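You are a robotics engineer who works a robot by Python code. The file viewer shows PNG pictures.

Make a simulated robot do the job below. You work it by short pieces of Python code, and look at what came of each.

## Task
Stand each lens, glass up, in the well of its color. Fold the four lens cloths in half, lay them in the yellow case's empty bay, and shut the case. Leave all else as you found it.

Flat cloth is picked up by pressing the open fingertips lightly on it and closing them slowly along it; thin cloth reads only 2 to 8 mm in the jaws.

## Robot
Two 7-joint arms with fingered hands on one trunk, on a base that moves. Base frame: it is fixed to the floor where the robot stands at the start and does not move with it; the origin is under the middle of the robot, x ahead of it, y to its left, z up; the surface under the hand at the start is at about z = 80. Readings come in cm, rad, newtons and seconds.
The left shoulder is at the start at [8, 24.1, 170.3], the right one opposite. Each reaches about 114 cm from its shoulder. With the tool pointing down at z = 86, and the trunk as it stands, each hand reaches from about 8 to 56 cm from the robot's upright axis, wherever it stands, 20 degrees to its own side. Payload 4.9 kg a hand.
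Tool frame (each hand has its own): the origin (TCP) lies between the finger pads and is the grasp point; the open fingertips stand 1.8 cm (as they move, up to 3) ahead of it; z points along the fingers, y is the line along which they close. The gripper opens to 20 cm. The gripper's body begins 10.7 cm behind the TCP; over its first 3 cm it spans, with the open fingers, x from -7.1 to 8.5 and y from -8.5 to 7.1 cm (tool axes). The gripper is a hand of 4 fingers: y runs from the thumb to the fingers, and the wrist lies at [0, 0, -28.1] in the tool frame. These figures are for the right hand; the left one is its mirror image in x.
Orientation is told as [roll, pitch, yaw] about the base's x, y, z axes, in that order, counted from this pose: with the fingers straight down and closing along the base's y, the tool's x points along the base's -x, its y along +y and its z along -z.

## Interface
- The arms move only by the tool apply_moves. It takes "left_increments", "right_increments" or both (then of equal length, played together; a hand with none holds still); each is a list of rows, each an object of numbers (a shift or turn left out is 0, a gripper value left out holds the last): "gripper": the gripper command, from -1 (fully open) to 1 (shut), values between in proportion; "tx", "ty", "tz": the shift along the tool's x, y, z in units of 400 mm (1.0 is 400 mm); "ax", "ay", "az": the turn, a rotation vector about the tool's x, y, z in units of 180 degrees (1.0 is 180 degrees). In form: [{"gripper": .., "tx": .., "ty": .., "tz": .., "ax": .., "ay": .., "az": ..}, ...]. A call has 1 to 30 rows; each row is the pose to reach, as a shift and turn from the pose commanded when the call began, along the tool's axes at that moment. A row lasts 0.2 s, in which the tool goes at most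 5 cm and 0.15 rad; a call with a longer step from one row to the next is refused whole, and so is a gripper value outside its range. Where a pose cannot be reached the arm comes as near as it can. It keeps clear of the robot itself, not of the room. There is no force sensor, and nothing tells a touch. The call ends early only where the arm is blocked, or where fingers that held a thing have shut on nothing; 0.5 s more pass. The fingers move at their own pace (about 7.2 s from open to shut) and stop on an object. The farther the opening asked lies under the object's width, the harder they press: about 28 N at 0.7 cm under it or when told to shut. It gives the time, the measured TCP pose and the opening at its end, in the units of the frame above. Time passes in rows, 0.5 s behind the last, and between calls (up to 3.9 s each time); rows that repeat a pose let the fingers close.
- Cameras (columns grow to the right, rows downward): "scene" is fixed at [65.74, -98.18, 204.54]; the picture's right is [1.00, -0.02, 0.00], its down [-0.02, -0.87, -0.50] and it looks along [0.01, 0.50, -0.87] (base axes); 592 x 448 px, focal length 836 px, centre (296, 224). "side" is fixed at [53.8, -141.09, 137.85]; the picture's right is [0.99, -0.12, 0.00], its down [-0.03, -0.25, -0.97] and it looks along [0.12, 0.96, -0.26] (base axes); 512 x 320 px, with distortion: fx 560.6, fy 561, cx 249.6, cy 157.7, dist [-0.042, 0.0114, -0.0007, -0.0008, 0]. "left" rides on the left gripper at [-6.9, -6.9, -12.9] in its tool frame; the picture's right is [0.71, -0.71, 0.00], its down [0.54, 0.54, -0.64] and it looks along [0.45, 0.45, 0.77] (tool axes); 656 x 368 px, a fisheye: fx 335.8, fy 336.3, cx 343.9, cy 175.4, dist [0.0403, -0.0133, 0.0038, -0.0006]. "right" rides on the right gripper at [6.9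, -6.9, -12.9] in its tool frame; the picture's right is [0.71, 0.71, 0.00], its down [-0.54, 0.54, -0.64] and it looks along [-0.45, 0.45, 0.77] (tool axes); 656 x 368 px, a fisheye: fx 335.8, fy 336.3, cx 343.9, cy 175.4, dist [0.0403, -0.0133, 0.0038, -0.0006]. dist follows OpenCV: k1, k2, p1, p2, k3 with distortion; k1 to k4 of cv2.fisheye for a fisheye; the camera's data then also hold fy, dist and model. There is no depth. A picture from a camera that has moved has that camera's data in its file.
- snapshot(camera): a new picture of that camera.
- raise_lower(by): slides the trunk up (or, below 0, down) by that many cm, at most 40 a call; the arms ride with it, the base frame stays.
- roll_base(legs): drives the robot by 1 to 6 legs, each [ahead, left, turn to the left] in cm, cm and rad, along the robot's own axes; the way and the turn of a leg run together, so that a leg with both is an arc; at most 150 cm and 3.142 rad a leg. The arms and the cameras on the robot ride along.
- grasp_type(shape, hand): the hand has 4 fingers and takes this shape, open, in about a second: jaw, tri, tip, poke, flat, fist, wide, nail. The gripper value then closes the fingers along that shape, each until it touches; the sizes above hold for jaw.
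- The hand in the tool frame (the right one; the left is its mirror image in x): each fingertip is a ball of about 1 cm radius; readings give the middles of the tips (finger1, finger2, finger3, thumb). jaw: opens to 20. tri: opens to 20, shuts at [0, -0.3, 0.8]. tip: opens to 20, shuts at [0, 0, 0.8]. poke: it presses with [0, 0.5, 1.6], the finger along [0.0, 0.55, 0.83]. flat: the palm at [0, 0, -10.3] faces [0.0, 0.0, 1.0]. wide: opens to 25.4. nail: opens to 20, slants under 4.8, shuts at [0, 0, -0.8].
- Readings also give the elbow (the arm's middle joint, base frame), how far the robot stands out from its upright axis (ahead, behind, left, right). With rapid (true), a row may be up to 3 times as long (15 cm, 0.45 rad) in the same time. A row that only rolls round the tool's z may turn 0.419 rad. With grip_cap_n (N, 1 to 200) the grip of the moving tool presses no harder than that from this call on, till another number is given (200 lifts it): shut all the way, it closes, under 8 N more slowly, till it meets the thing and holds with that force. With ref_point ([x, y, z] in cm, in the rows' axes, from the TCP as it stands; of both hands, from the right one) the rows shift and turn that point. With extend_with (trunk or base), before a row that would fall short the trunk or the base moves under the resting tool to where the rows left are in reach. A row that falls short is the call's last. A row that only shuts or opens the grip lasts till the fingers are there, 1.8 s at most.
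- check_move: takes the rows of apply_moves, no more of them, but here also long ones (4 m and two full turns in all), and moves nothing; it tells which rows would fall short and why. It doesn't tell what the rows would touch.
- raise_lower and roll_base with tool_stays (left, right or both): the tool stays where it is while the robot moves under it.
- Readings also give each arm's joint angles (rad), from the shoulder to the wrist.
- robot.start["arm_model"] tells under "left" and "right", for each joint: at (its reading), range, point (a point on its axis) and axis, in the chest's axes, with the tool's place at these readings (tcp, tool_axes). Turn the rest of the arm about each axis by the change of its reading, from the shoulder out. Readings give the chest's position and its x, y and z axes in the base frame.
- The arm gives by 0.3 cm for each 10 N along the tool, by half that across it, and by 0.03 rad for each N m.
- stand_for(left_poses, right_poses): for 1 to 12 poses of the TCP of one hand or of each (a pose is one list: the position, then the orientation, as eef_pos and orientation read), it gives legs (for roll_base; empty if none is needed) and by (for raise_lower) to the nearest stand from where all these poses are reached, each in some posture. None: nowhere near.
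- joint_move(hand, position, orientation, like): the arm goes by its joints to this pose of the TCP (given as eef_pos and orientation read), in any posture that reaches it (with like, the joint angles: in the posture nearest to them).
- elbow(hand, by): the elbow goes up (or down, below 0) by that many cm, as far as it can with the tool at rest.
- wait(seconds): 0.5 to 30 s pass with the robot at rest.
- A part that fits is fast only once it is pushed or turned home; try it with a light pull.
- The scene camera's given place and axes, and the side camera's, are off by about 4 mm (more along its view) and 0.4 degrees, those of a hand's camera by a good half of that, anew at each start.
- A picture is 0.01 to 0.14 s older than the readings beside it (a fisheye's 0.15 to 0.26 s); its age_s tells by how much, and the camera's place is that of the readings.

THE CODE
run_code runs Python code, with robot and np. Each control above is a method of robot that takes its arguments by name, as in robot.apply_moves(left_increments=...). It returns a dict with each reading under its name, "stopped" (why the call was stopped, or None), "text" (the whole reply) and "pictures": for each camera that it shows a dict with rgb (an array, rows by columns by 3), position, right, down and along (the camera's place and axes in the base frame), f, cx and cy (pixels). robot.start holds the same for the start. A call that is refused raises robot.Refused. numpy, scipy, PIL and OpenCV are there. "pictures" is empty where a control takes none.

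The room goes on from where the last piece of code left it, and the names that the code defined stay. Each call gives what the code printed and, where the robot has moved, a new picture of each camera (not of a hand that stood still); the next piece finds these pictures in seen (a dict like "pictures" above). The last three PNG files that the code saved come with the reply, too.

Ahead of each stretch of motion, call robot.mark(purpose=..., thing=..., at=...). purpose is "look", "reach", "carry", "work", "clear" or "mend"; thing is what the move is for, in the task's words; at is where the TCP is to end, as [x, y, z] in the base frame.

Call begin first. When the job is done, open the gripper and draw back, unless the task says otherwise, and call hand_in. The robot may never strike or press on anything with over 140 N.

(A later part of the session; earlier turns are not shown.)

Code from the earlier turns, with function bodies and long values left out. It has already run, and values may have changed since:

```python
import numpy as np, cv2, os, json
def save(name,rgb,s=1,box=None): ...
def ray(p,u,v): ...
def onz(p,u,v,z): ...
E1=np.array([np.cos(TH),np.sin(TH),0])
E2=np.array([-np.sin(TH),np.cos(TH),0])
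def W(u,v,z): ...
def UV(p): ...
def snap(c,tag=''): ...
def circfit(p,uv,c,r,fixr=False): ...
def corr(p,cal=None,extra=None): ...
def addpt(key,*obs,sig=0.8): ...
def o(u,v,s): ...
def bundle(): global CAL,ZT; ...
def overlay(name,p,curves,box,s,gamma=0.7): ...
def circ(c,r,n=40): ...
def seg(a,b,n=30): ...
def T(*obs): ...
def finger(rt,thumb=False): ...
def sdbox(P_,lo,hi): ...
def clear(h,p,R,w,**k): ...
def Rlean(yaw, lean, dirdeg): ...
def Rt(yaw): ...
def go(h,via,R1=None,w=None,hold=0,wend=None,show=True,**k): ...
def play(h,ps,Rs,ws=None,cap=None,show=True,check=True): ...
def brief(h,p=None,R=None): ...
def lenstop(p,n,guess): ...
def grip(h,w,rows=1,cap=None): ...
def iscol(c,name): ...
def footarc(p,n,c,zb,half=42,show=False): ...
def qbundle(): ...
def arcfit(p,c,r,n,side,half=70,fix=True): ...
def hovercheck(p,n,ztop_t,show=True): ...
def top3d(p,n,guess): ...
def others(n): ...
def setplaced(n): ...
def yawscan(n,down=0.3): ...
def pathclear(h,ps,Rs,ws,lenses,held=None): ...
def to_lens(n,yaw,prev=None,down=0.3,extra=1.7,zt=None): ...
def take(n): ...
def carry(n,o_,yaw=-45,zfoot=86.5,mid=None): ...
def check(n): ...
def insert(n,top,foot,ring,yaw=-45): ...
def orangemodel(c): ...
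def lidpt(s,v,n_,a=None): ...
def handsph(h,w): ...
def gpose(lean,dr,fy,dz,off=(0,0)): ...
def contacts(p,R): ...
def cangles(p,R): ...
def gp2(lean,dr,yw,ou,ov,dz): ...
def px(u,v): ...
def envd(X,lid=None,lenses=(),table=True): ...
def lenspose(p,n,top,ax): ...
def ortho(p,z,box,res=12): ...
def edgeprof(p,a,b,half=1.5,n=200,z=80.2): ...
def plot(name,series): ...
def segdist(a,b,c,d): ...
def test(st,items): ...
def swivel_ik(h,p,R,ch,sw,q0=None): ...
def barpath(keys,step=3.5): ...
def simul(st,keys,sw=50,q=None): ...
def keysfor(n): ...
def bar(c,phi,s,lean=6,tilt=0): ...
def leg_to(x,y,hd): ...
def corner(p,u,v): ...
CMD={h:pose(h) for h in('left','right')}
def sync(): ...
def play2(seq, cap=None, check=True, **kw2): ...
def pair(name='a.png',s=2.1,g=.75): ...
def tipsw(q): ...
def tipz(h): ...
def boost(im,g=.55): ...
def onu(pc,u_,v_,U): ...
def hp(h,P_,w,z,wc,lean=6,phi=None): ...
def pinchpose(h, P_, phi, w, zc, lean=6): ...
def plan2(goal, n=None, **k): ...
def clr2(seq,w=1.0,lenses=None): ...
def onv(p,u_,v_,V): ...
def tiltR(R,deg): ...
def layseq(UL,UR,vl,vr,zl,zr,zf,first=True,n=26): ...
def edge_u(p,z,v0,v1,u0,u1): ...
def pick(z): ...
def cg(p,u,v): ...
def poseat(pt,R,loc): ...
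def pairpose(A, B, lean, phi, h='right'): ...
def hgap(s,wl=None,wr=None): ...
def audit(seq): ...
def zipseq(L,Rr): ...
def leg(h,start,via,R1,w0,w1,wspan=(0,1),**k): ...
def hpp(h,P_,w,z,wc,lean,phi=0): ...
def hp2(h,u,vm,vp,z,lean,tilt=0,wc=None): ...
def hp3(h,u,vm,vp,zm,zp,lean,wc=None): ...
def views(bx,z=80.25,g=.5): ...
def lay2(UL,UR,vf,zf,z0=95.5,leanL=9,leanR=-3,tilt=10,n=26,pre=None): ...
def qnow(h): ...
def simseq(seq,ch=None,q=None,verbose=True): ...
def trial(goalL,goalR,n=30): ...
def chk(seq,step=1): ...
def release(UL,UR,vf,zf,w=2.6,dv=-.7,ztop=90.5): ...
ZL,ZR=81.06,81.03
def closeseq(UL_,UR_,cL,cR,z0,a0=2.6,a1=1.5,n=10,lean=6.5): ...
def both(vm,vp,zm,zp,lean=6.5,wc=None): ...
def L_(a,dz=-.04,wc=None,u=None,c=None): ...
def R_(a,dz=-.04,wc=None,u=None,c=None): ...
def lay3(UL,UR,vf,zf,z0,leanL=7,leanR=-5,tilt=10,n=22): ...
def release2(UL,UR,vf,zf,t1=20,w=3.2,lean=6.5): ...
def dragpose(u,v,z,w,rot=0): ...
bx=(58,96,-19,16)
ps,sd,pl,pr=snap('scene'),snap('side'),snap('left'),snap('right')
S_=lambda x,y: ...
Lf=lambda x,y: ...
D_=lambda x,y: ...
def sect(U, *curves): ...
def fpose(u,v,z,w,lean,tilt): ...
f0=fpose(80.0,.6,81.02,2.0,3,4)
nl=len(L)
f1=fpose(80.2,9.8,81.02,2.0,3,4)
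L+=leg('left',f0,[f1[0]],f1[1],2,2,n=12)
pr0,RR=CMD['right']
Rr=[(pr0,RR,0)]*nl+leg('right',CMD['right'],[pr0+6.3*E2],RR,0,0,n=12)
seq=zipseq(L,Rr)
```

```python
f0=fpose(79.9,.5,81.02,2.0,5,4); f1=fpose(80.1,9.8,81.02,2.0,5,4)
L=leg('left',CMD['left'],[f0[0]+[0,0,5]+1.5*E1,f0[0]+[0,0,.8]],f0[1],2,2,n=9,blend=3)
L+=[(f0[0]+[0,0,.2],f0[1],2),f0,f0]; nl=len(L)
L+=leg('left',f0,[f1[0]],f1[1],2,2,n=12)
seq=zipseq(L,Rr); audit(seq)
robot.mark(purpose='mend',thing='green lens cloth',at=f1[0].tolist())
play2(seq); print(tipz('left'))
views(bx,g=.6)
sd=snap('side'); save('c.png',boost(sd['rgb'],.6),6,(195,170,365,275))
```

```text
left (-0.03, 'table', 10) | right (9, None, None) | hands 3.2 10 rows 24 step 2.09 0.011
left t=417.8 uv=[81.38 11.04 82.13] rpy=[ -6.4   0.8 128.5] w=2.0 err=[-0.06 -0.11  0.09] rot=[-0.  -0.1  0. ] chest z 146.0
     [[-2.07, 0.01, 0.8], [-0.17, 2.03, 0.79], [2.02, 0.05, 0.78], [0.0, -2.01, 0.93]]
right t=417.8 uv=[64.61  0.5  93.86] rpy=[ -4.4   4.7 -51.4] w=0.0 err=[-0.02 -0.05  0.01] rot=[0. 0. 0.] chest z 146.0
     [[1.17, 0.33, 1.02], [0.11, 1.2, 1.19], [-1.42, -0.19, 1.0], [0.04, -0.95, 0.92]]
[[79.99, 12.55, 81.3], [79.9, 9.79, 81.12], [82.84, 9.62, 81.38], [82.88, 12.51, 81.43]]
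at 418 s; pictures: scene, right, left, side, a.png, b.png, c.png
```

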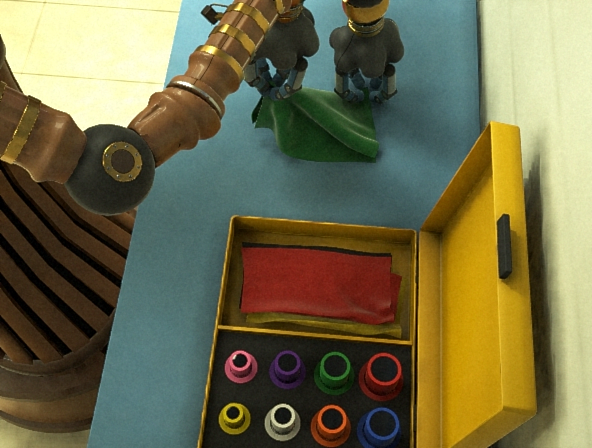

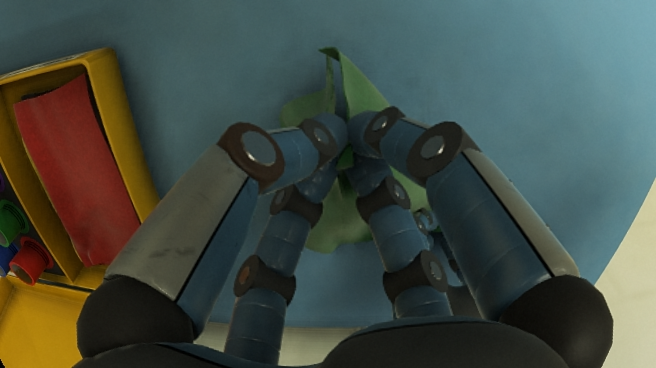

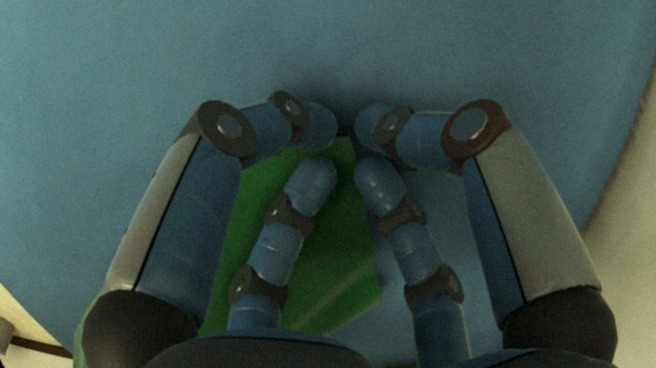

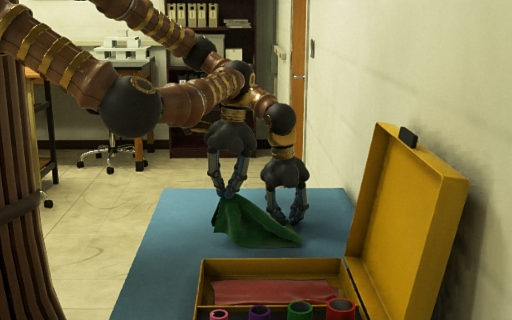

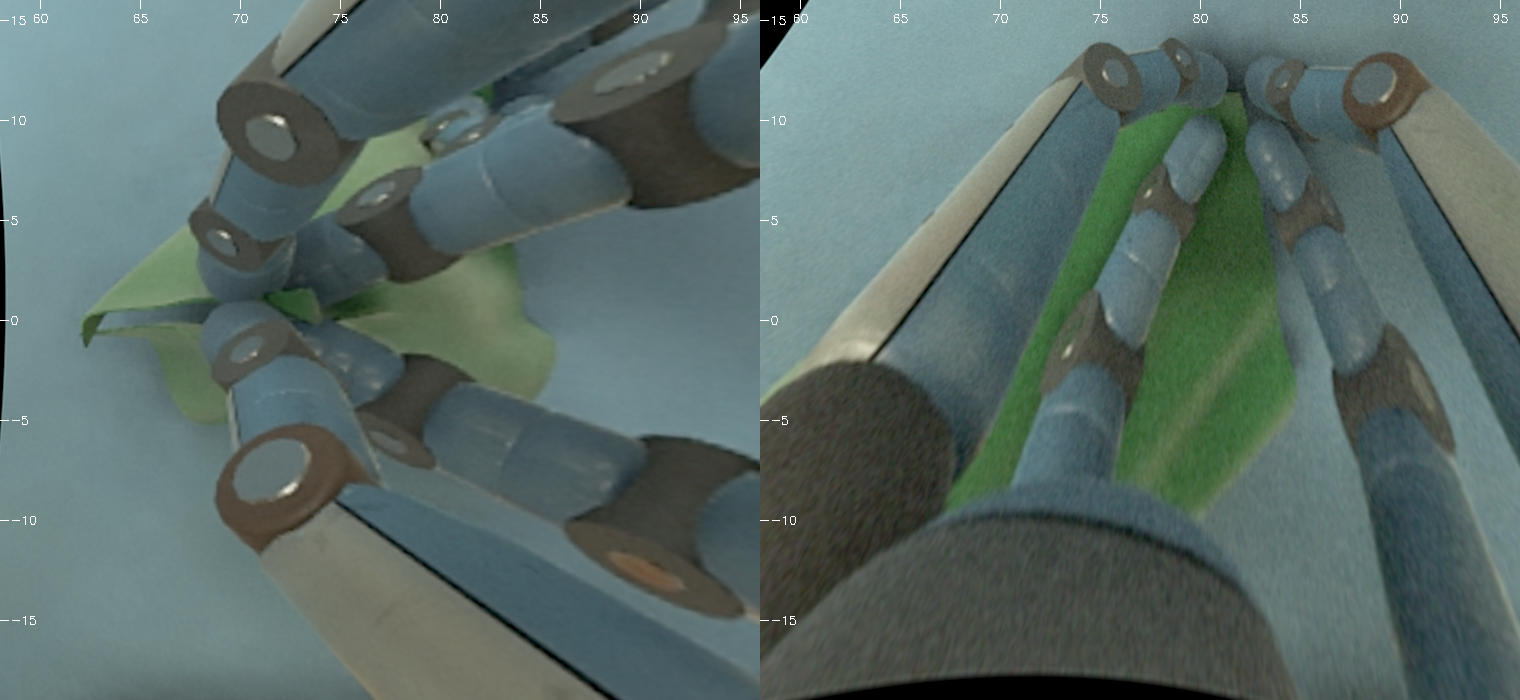

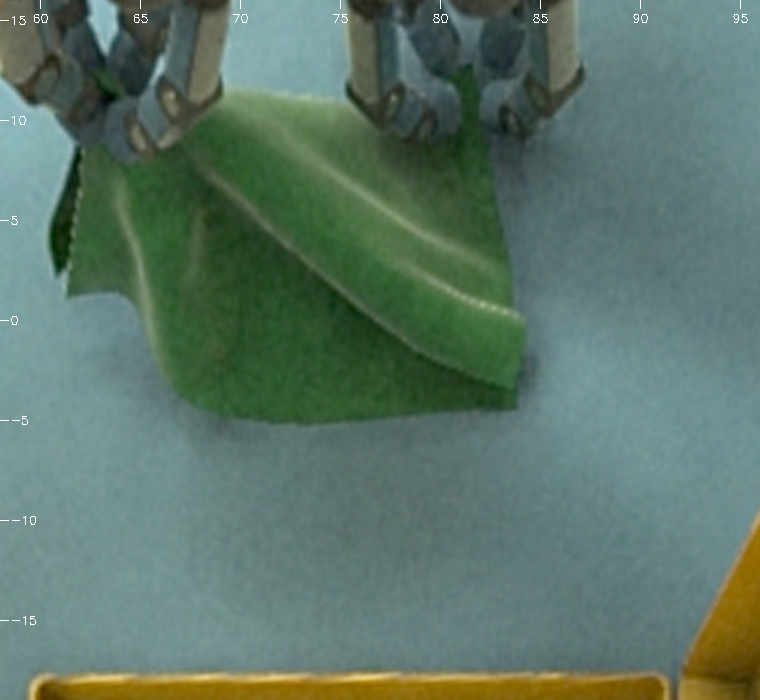

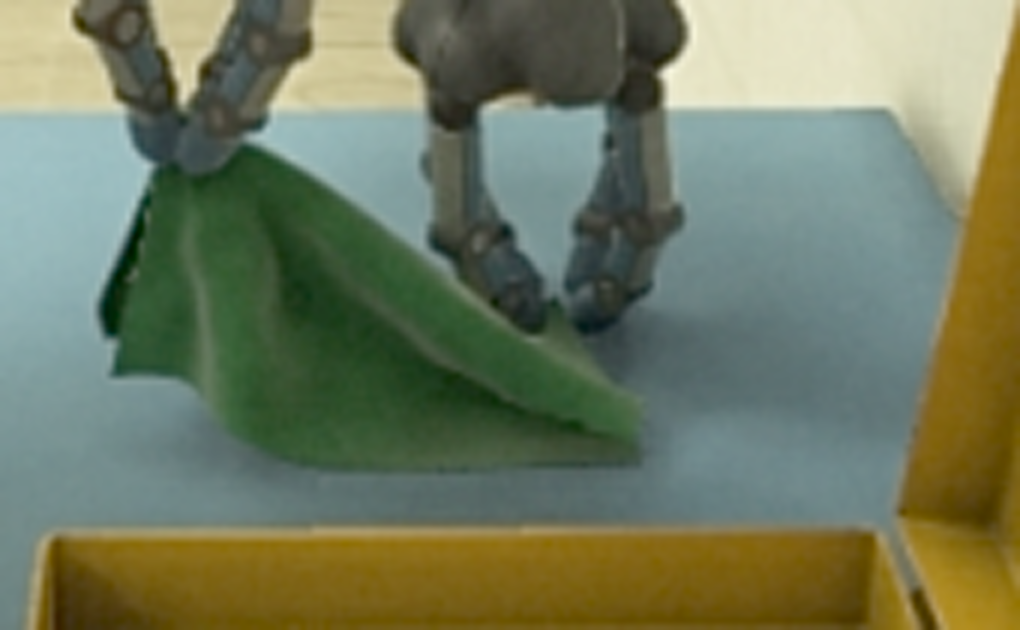

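```python
f2=fpose(80.3,17.3,81.02,2.0,5,4)
L=leg('left',f1,[f2[0]],f2[1],2,2,n=11)
Rr=leg('right',CMD['right'],[CMD['right'][0]+7.3*E2],RR,0,0,n=11)
seq=zipseq(L,Rr); audit(seq)
robot.mark(purpose='mend',thing='green lens cloth',at=f2[0].tolist())
play2(seq); print(tipz('left'))
bx=(58,96,-10,25); views(bx,g=.6)
sd=snap('side'); save('c.png',boost(sd['rgb'],.6),6,(185,160,355,265))
```

```text
left (-0.03, 'table', 0) | right (9, None, None) | hands 4.3 0 rows 11 step 0.85 0
left t=420.8 uv=[81.6  18.53 82.15] rpy=[ -6.3   0.8 128.6] w=1.97 err=[-0.04 -0.12  0.11] rot=[-0.1 -0.   0.1] chest z 145.96
     [[-2.07, 0.01, 0.8], [0.0, 2.02, 0.83], [2.02, 0.05, 0.78], [0.0, -2.01, 0.93]]
right t=420.8 uv=[64.65  7.79 93.83] rpy=[ -4.5   4.7 -51.4] w=0.0 err=[ 0.02 -0.07 -0.02] rot=[-0.  0.  0.] chest z 145.96
     [[1.17, 0.33, 1.02], [0.11, 1.2, 1.19], [-1.42, -0.19, 1.0], [0.04, -0.95, 0.92]]
[[80.2, 20.04, 81.32], [80.25, 17.16, 81.1], [83.06, 17.11, 81.4], [83.09, 20.0, 81.45]]
at 421 s; pictures: scene, right, left, side, a.png, b.png, c.png
```

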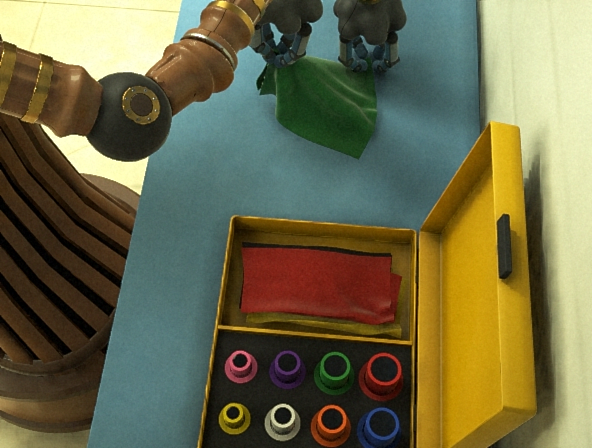

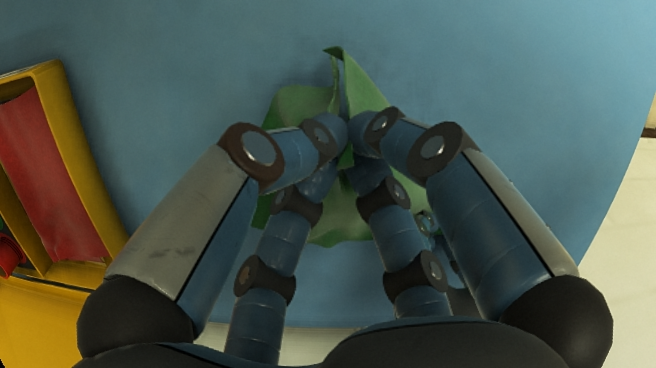

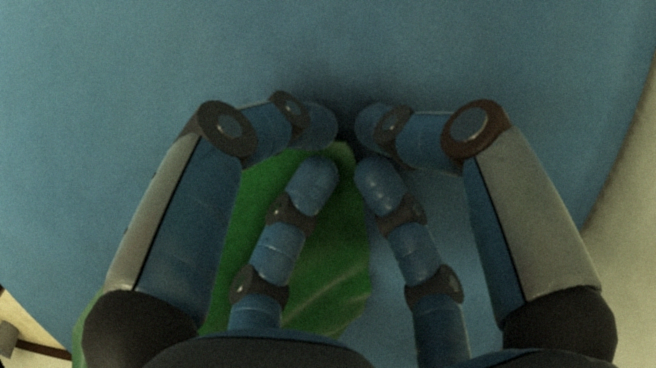

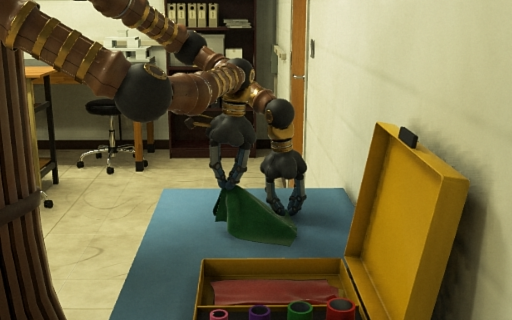

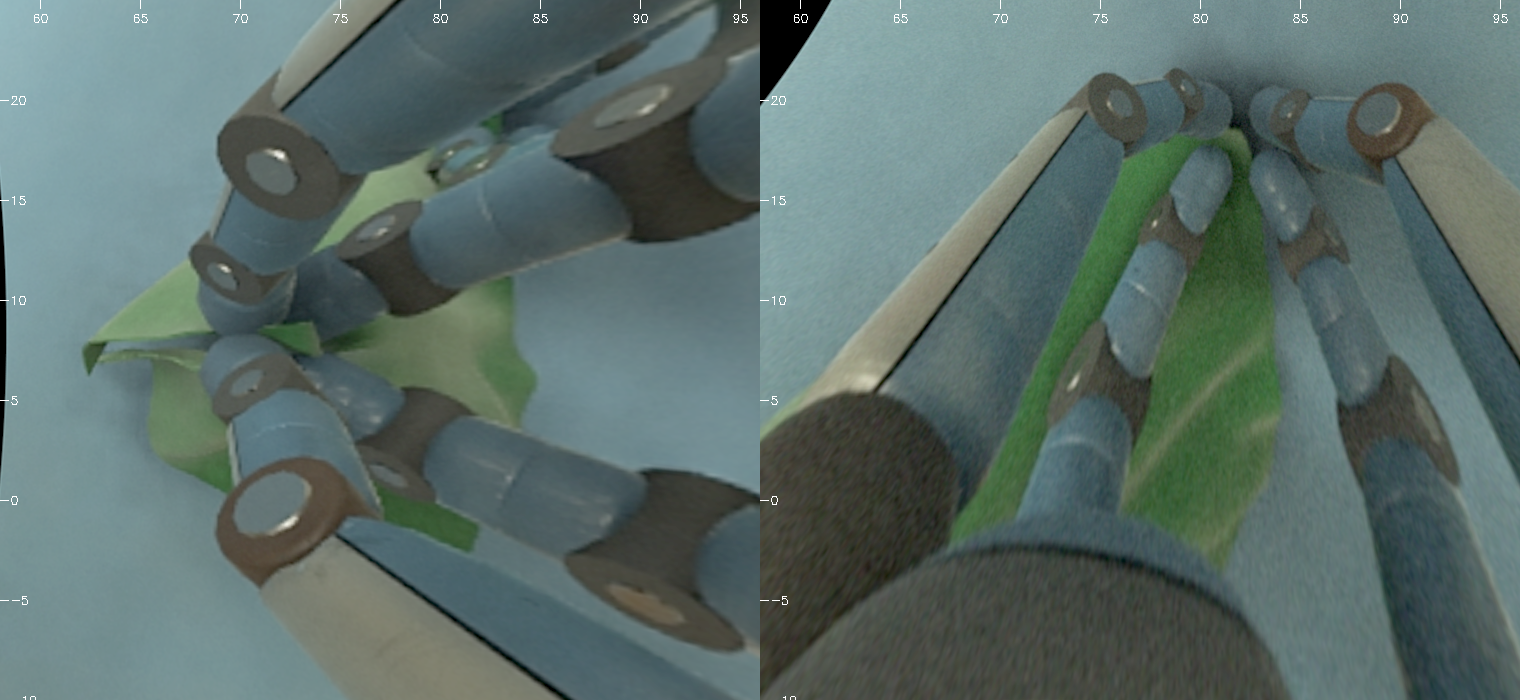

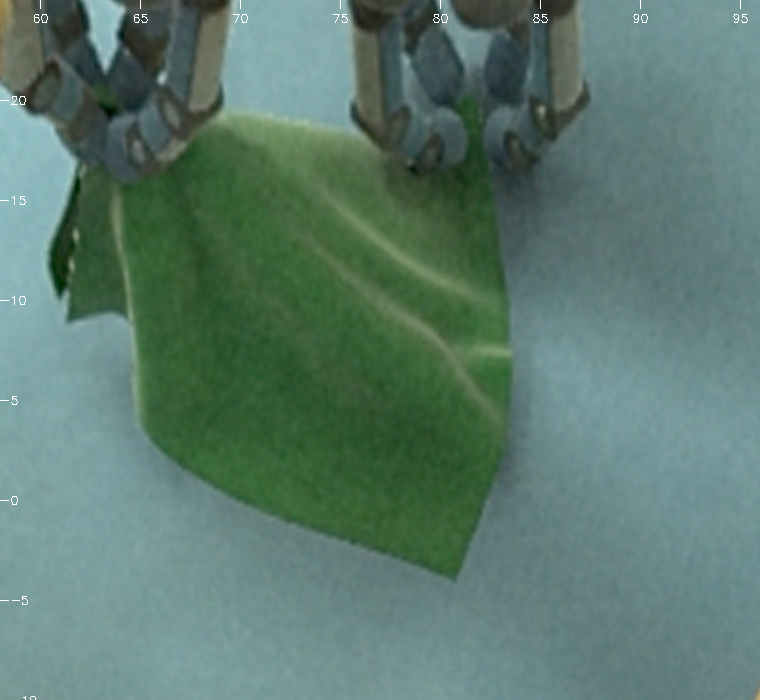

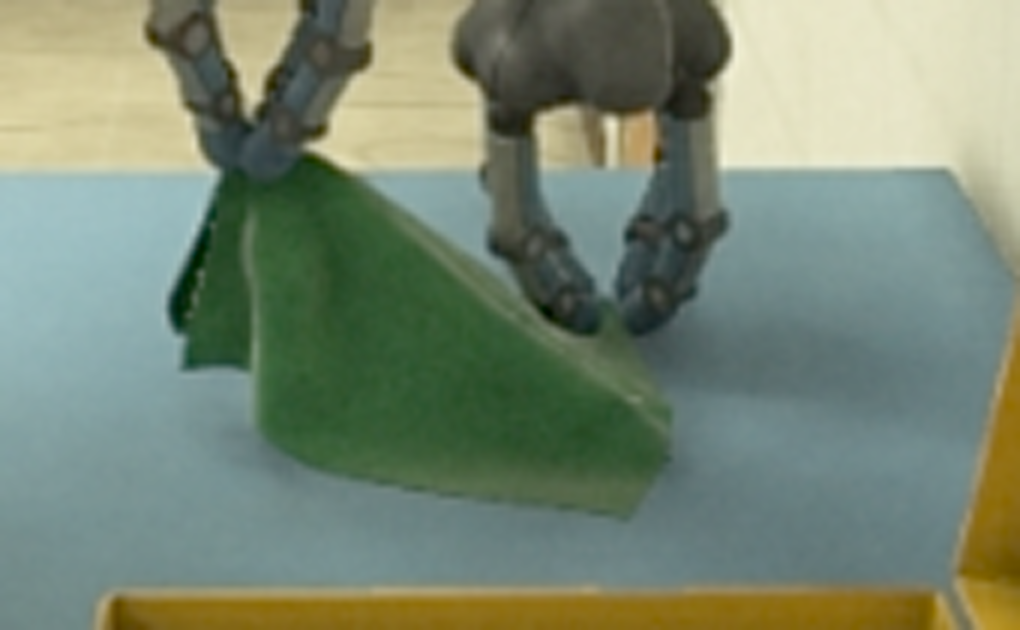

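```python
gl=hp3('left',80.6,7.9-3.3,7.9+3.3,84.6,84.6,6.5)
L=[(f2[0]+[0,0,.6],f2[1],2.0)]
L+=leg('left',L[-1],[f2[0]+[0,0,3.5],gl[0]+[0,0,.8],gl[0]],gl[1],2,gl[2],wspan=(.1,.9),n=12,blend=2)
RR0=Rlean(-45,0,180); p_=CMD['right'][0]
Rr=leg('right',CMD['right'],[p_-[0,0,1.6]-1.0*E1],RR0,0,0,n=13)
seq=zipseq(L,Rr); audit(seq)
robot.mark(purpose='mend',thing='green lens cloth',at=gl[0].tolist())
play2(seq); print(tipz('left'),tipz('right'))
views(bx,g=.6)
pl=snap('left'); sd=snap('side'); save('c.png',np.vstack([cv2.resize(boost(pl['rgb'],.55),None,fx=2,fy=2,interpolation=cv2.INTER_CUBIC),cv2.resize(boost(sd['rgb'],.6)[160:265,185:349],None,fx=8,fy=8,interpolation=cv2.INTER_CUBIC)]),1)
```

```text
left (0.57, 'table', 0) | right (9, None, None) | hands 4.8 0 rows 13 step 1.42 0.011
left t=423.9 uv=[83.75  7.86 85.77] rpy=[ -4.6   4.5 128.7] w=7.51 err=[-0.03 -0.04  0.  ] rot=[0.  0.1 0.2] chest z 145.9
     [[-4.67, 0.02, 0.74], [0.01, 4.74, 0.8], [4.67, 0.03, 0.72], [0.06, -4.6, 0.81]]
right t=423.9 uv=[63.6   7.85 92.27] rpy=[  0.    0.2 -51.1] w=0.0 err=[-0.02 -0.01  0.02] rot=[0.2 0.1 0.2] chest z 145.9
     [[1.17, 0.33, 1.02], [0.11, 1.2, 1.19], [-1.42, -0.19, 1.0], [0.04, -0.95, 0.92]]
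[[80.53, 11.14, 84.66], [80.53, 4.49, 84.6], [87.1, 4.54, 85.42], [87.11, 11.08, 85.34]] [[63.0, 8.91, 91.25], [64.37, 8.78, 91.08], [64.47, 6.71, 91.26], [62.9, 7.2, 91.35]]
at 426 s; pictures: scene, right, left, side, a.png, b.png, c.png
```

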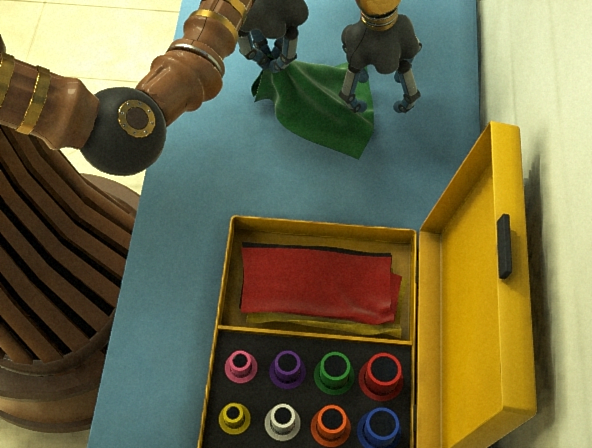

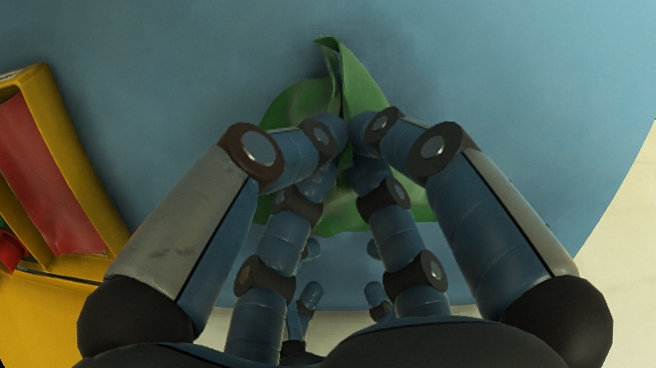

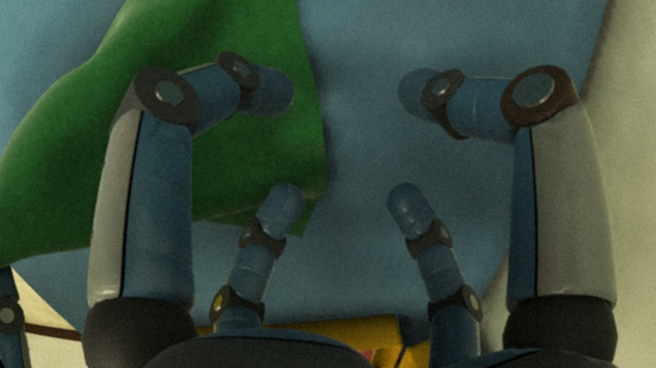

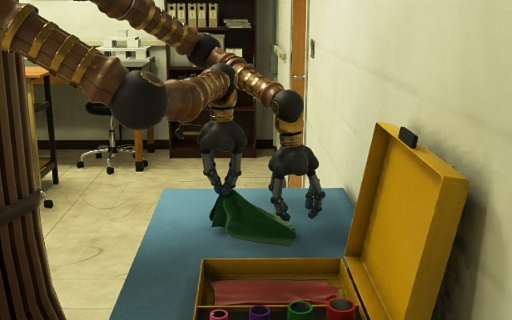

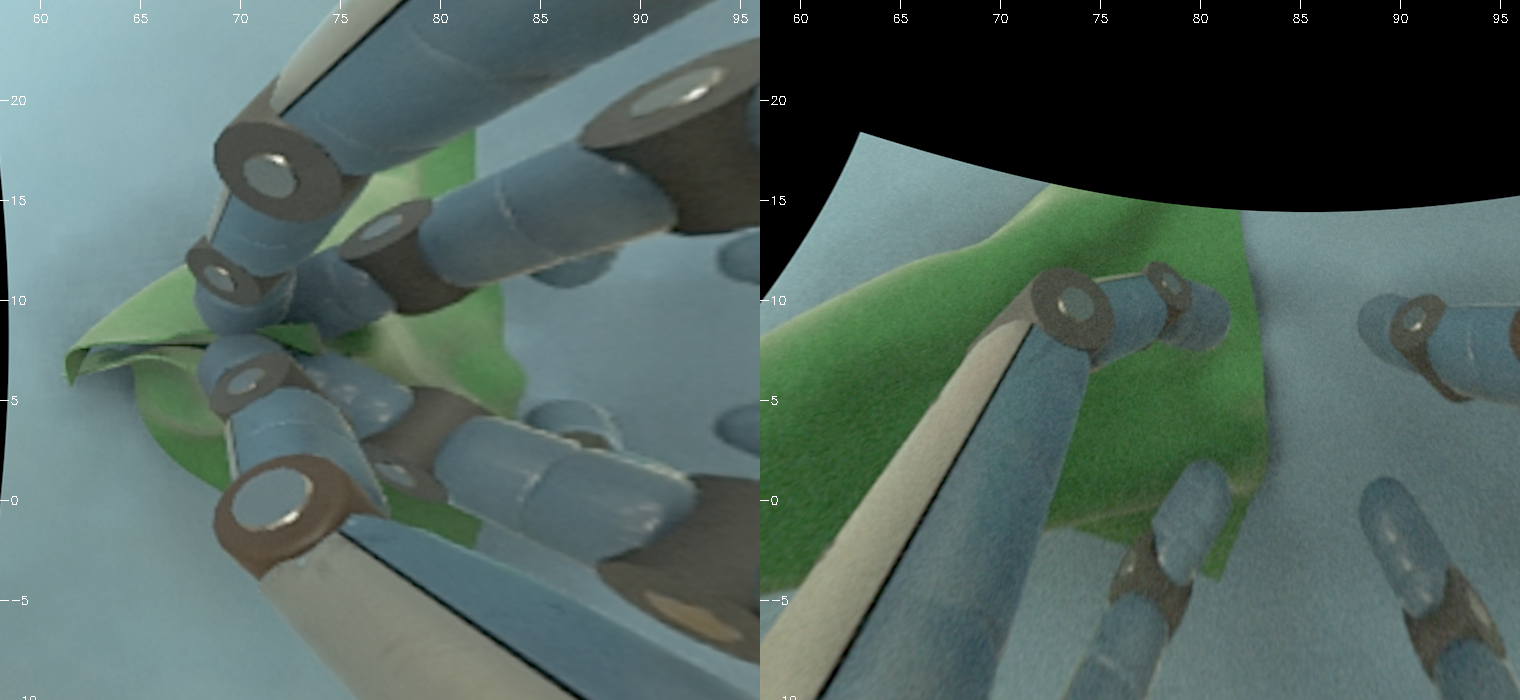

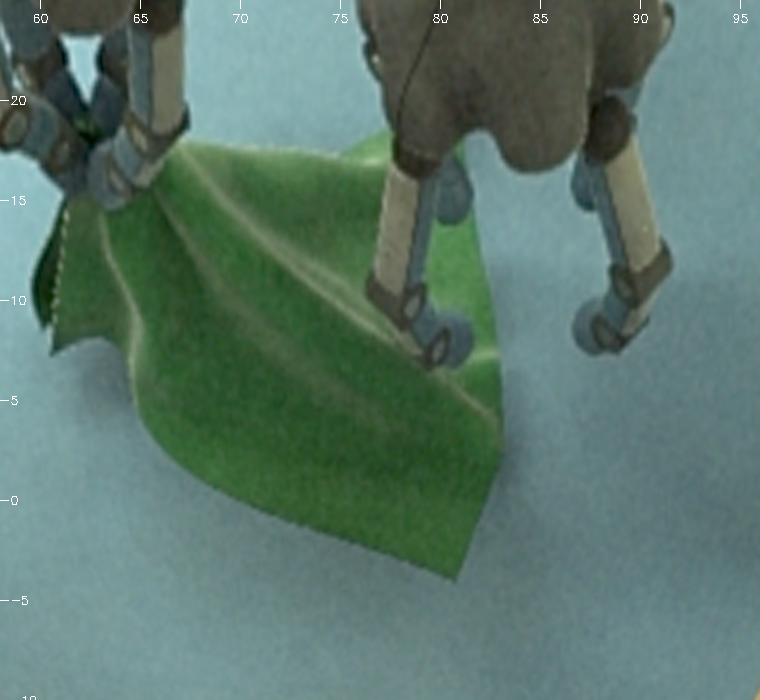

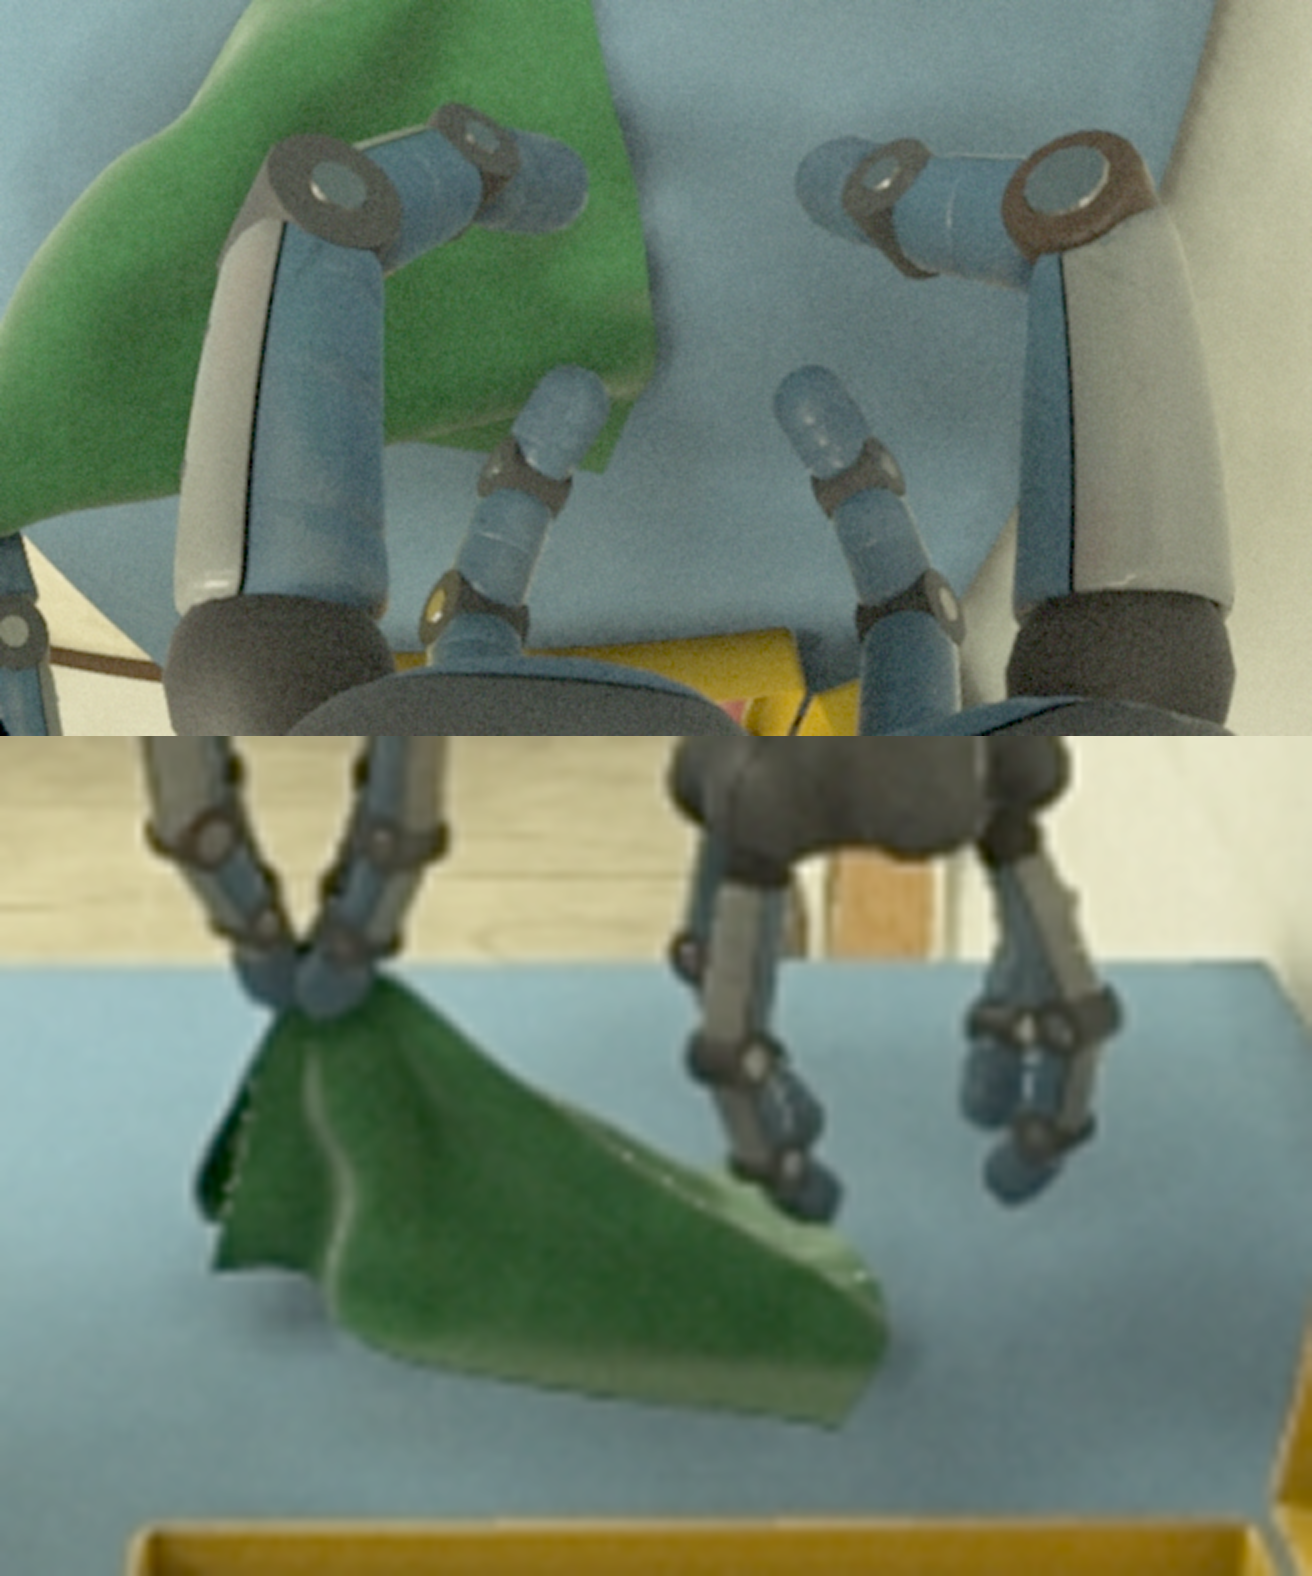

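```python
UL_=80.3; cL=7.6
Ls=[];Rs=[]
for f,dz in ((.3,3.0),(.7,2.1),(1,1.2),(1,.5),(1,.1),(1,-.04),(1,-.04)): L_(3.3+.3*f,dz,u=80.6+(UL_-80.6)*f,c=7.9+(cL-7.9)*f)
p_,R__=CMD['right']; Rs=[(p_,R__,0)]*len(Ls)
n=11
for i in range(1,n+1): L_(3.6-1.35*i/n); Rs.append((p_+[0,0,.9*min(1,2*i/n)],R__,0))
seq=zipseq(Ls,Rs); audit(seq)
robot.mark(purpose='mend',thing='green lens cloth',at=Ls[-1][0].tolist())
play2(seq); print(tipz('left'))
views(bx,g=.6)
pl=snap('left'); sd=snap('side'); save('c.png',np.vstack([cv2.resize(boost(pl['rgb'],.55),None,fx=2,fy=2,interpolation=cv2.INTER_CUBIC),cv2.resize(boost(sd['rgb'],.6)[160:265,185:349],None,fx=8,fy=8,interpolation=cv2.INTER_CUBIC)]),1)
```

```text
left (-0.03, 'table', 5) | right (9, None, None) | hands 6.0 17 rows 18 step 0.89 0.0
left t=430.4 uv=[82.38  7.57 82.21] rpy=[ -4.5   4.4 128.7] w=4.64 err=[-0.07 -0.03  0.14] rot=[0.1 0.2 0.2] chest z 145.9
     [[-3.49, -0.08, 0.83], [0.06, 3.34, 0.88], [3.1, -0.04, 0.85], [0.03, -3.24, 0.77]]
right t=430.4 uv=[63.62  7.81 93.14] rpy=[  0.    0.2 -51.1] w=0.0 err=[-0.   -0.05 -0.01] rot=[0.2 0.1 0.2] chest z 145.9
     [[1.17, 0.33, 1.02], [0.11, 1.2, 1.19], [-1.42, -0.19, 1.0], [0.04, -0.95, 0.92]]
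[[80.06, 10.08, 81.12], [80.18, 5.16, 81.08], [84.68, 5.41, 81.61], [84.75, 9.84, 81.7]]
at 431 s; pictures: scene, right, left, side, a.png, b.png, c.png
```

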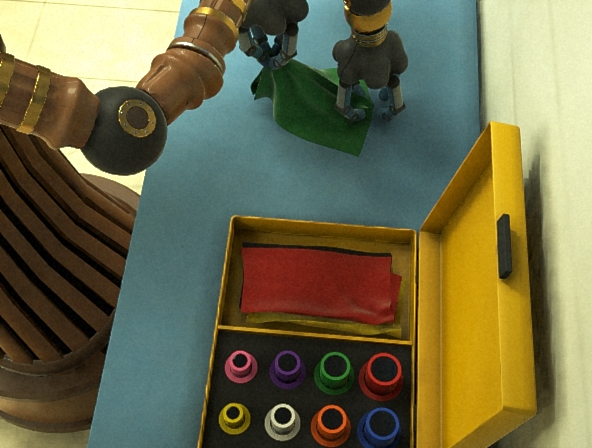

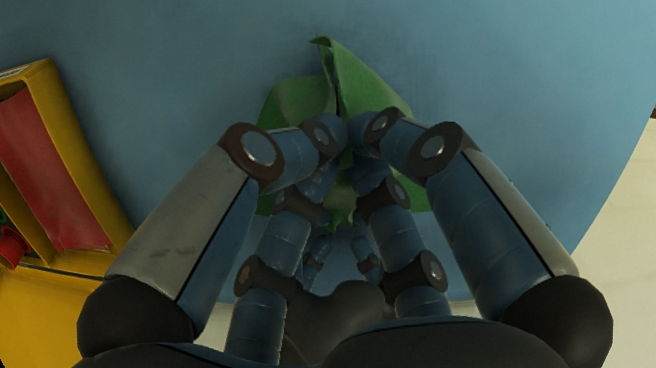

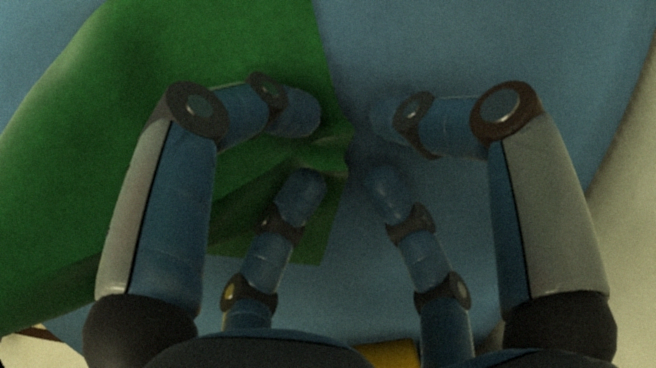

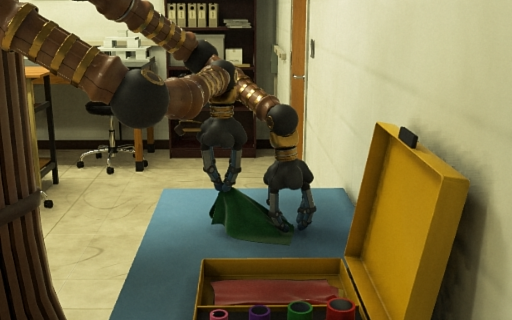

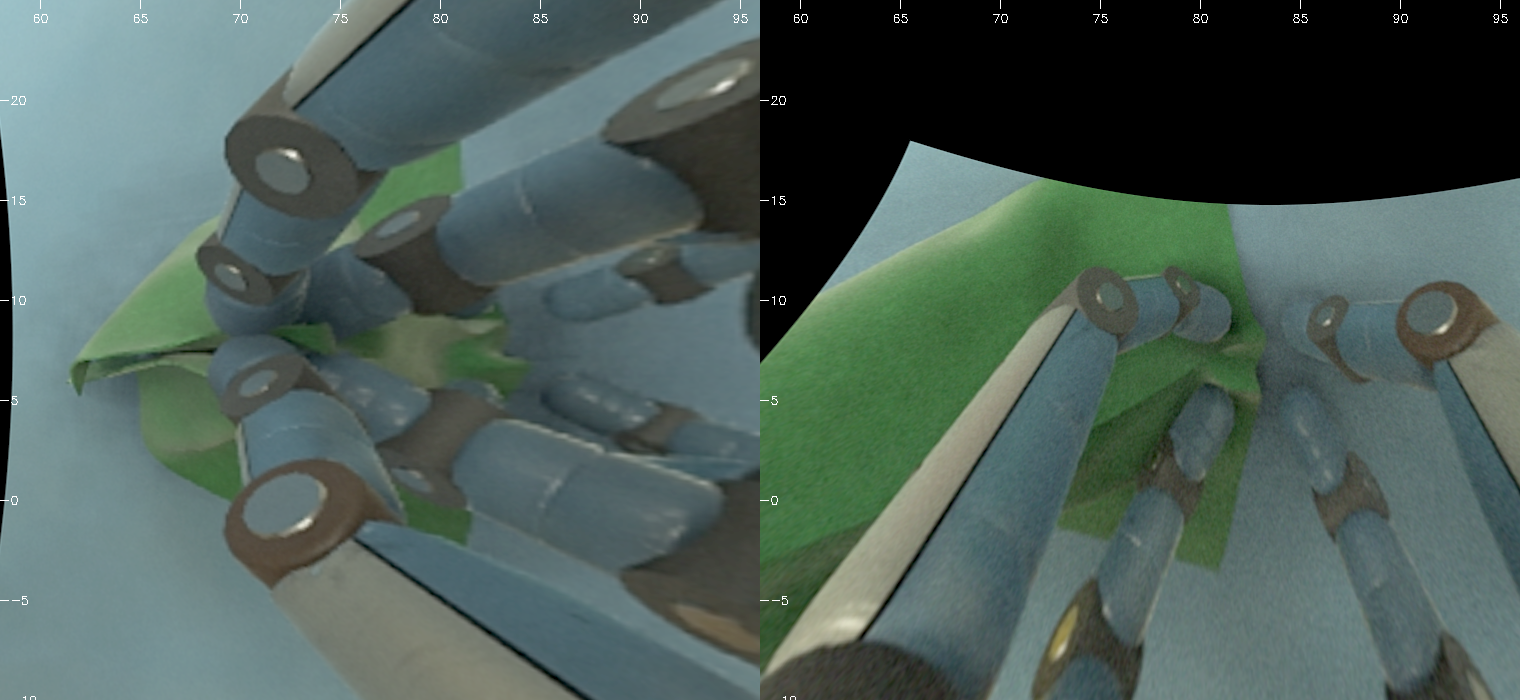

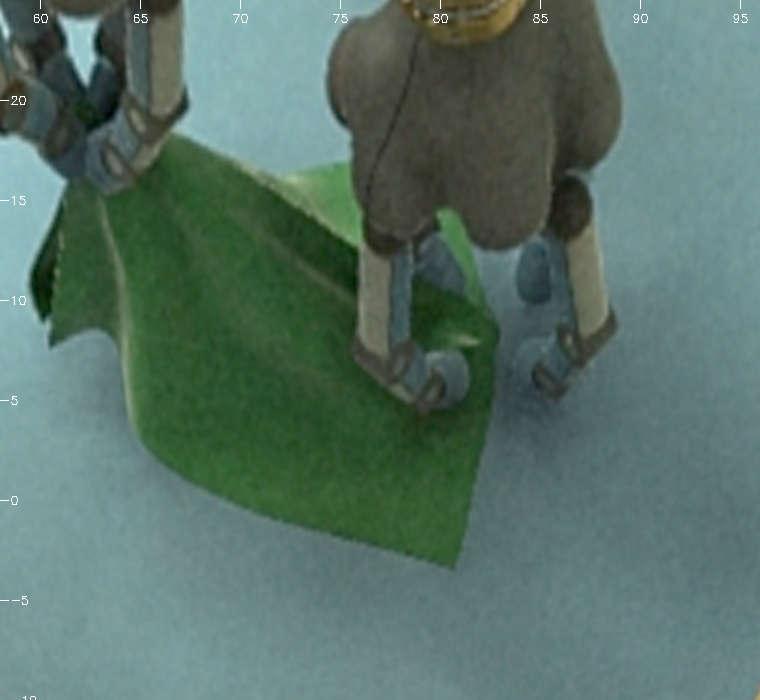

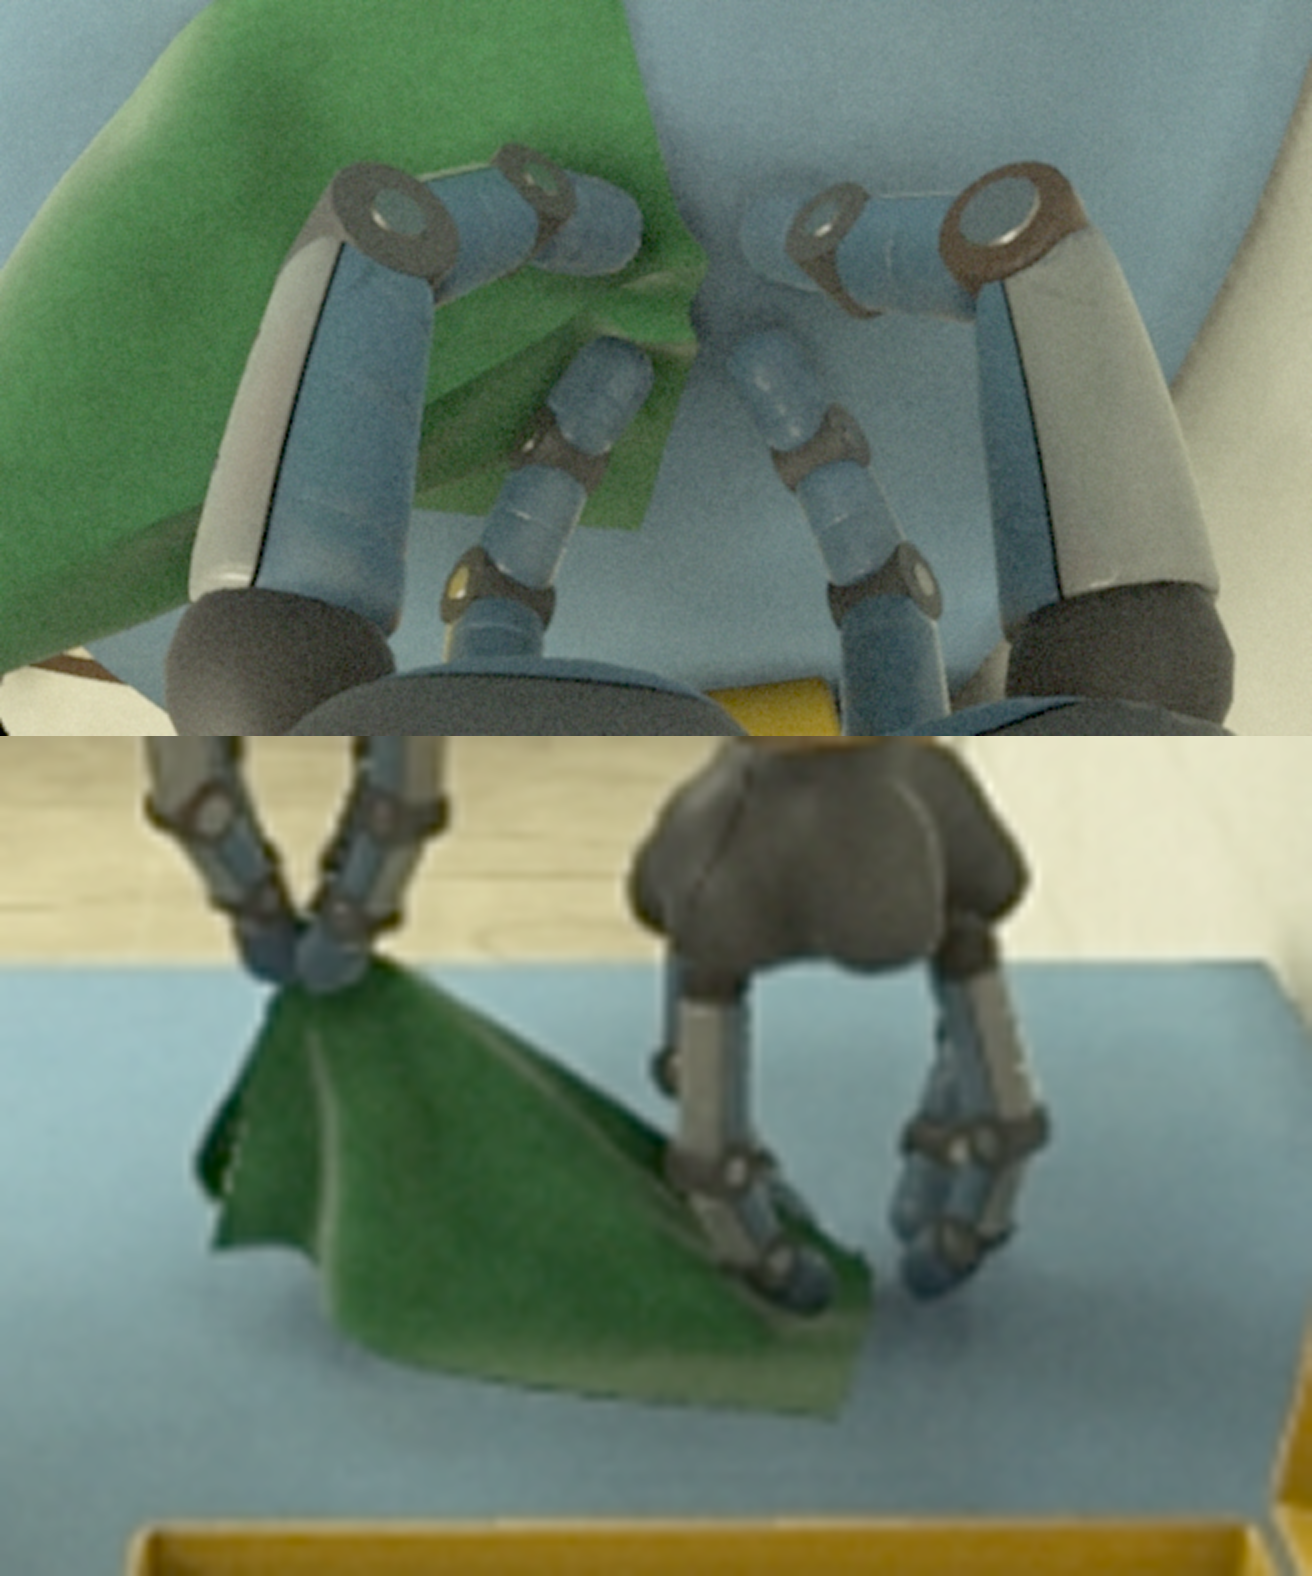

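```python
Ls=[]
for a,dz,u in ((2.1,-.04,80.3),(1.95,-.04,80.3),(1.95,.25,80.2),(1.95,.4,79.7),(1.9,.4,79.2),(1.75,.35,78.9),(1.6,.35,78.8),(1.45,.35,78.8)): L_(a,dz,None,u=u)
for a,wc,dz in ((1.3,1.55,.36),(1.2,1.2,.38),(1.15,.85,.4),(1.12,.85,.45),(1.1,.85,.5)): L_(a,dz,wc,u=78.8)
nsh=len(Ls)
pR=np.array(UV(CMD['right'][0]))+[.8,0,-1.0]; D0=np.hypot(78.8-pR[0],ZL+.5-pR[2])
for dz in (.9,1.6,2.5,3.4,4):
    L_(1.1,dz,.85,u=pR[0]+np.sqrt((D0-.15)**2-(ZL+dz-pR[2])**2))
print(D0,[UV(a[0]).round(1) for a in Ls[nsh:]])
seq=[{'left':a} for a in Ls]; print(min(hgap({'left':a,'right':(*CMD['right'],0)}) for a in Ls))
robot.mark(purpose='mend',thing='green lens cloth',at=Ls[-1][0].tolist())
play2(seq); print(tipz('left'))
views(bx,g=.6)
pl=snap('left'); sd=snap('side'); save('c.png',np.vstack([cv2.resize(boost(pl['rgb'],.55),None,fx=2,fy=2,interpolation=cv2.INTER_CUBIC),cv2.resize(boost(sd['rgb'],.6)[160:265,185:349],None,fx=8,fy=8,interpolation=cv2.INTER_CUBIC)]),1)
```

```text
17.8582659173676 [array([79.9,  7.6, 82.9]), array([80.4,  7.6, 83.6]), array([80.9,  7.6, 84.5]), array([81.4,  7.6, 85.4]), array([81.6,  7.6, 86. ])]
3.4907086573493418
left t=435.0 uv=[81.62  7.52 85.99] rpy=[ -4.6   4.5 128.7] w=1.54 err=[-0.03 -0.08  0.01] rot=[0.  0.1 0.2] chest z 145.99
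     [[-1.37, -0.02, 0.61], [-0.01, 1.33, 0.59], [1.41, -0.11, 0.58], [-0.02, -1.61, 0.67]]
[[80.73, 8.5, 85.28], [80.74, 6.59, 85.3], [82.75, 6.61, 85.53], [82.81, 8.68, 85.45]]
at 435 s; pictures: scene, left, side, a.png, b.png, c.png
```

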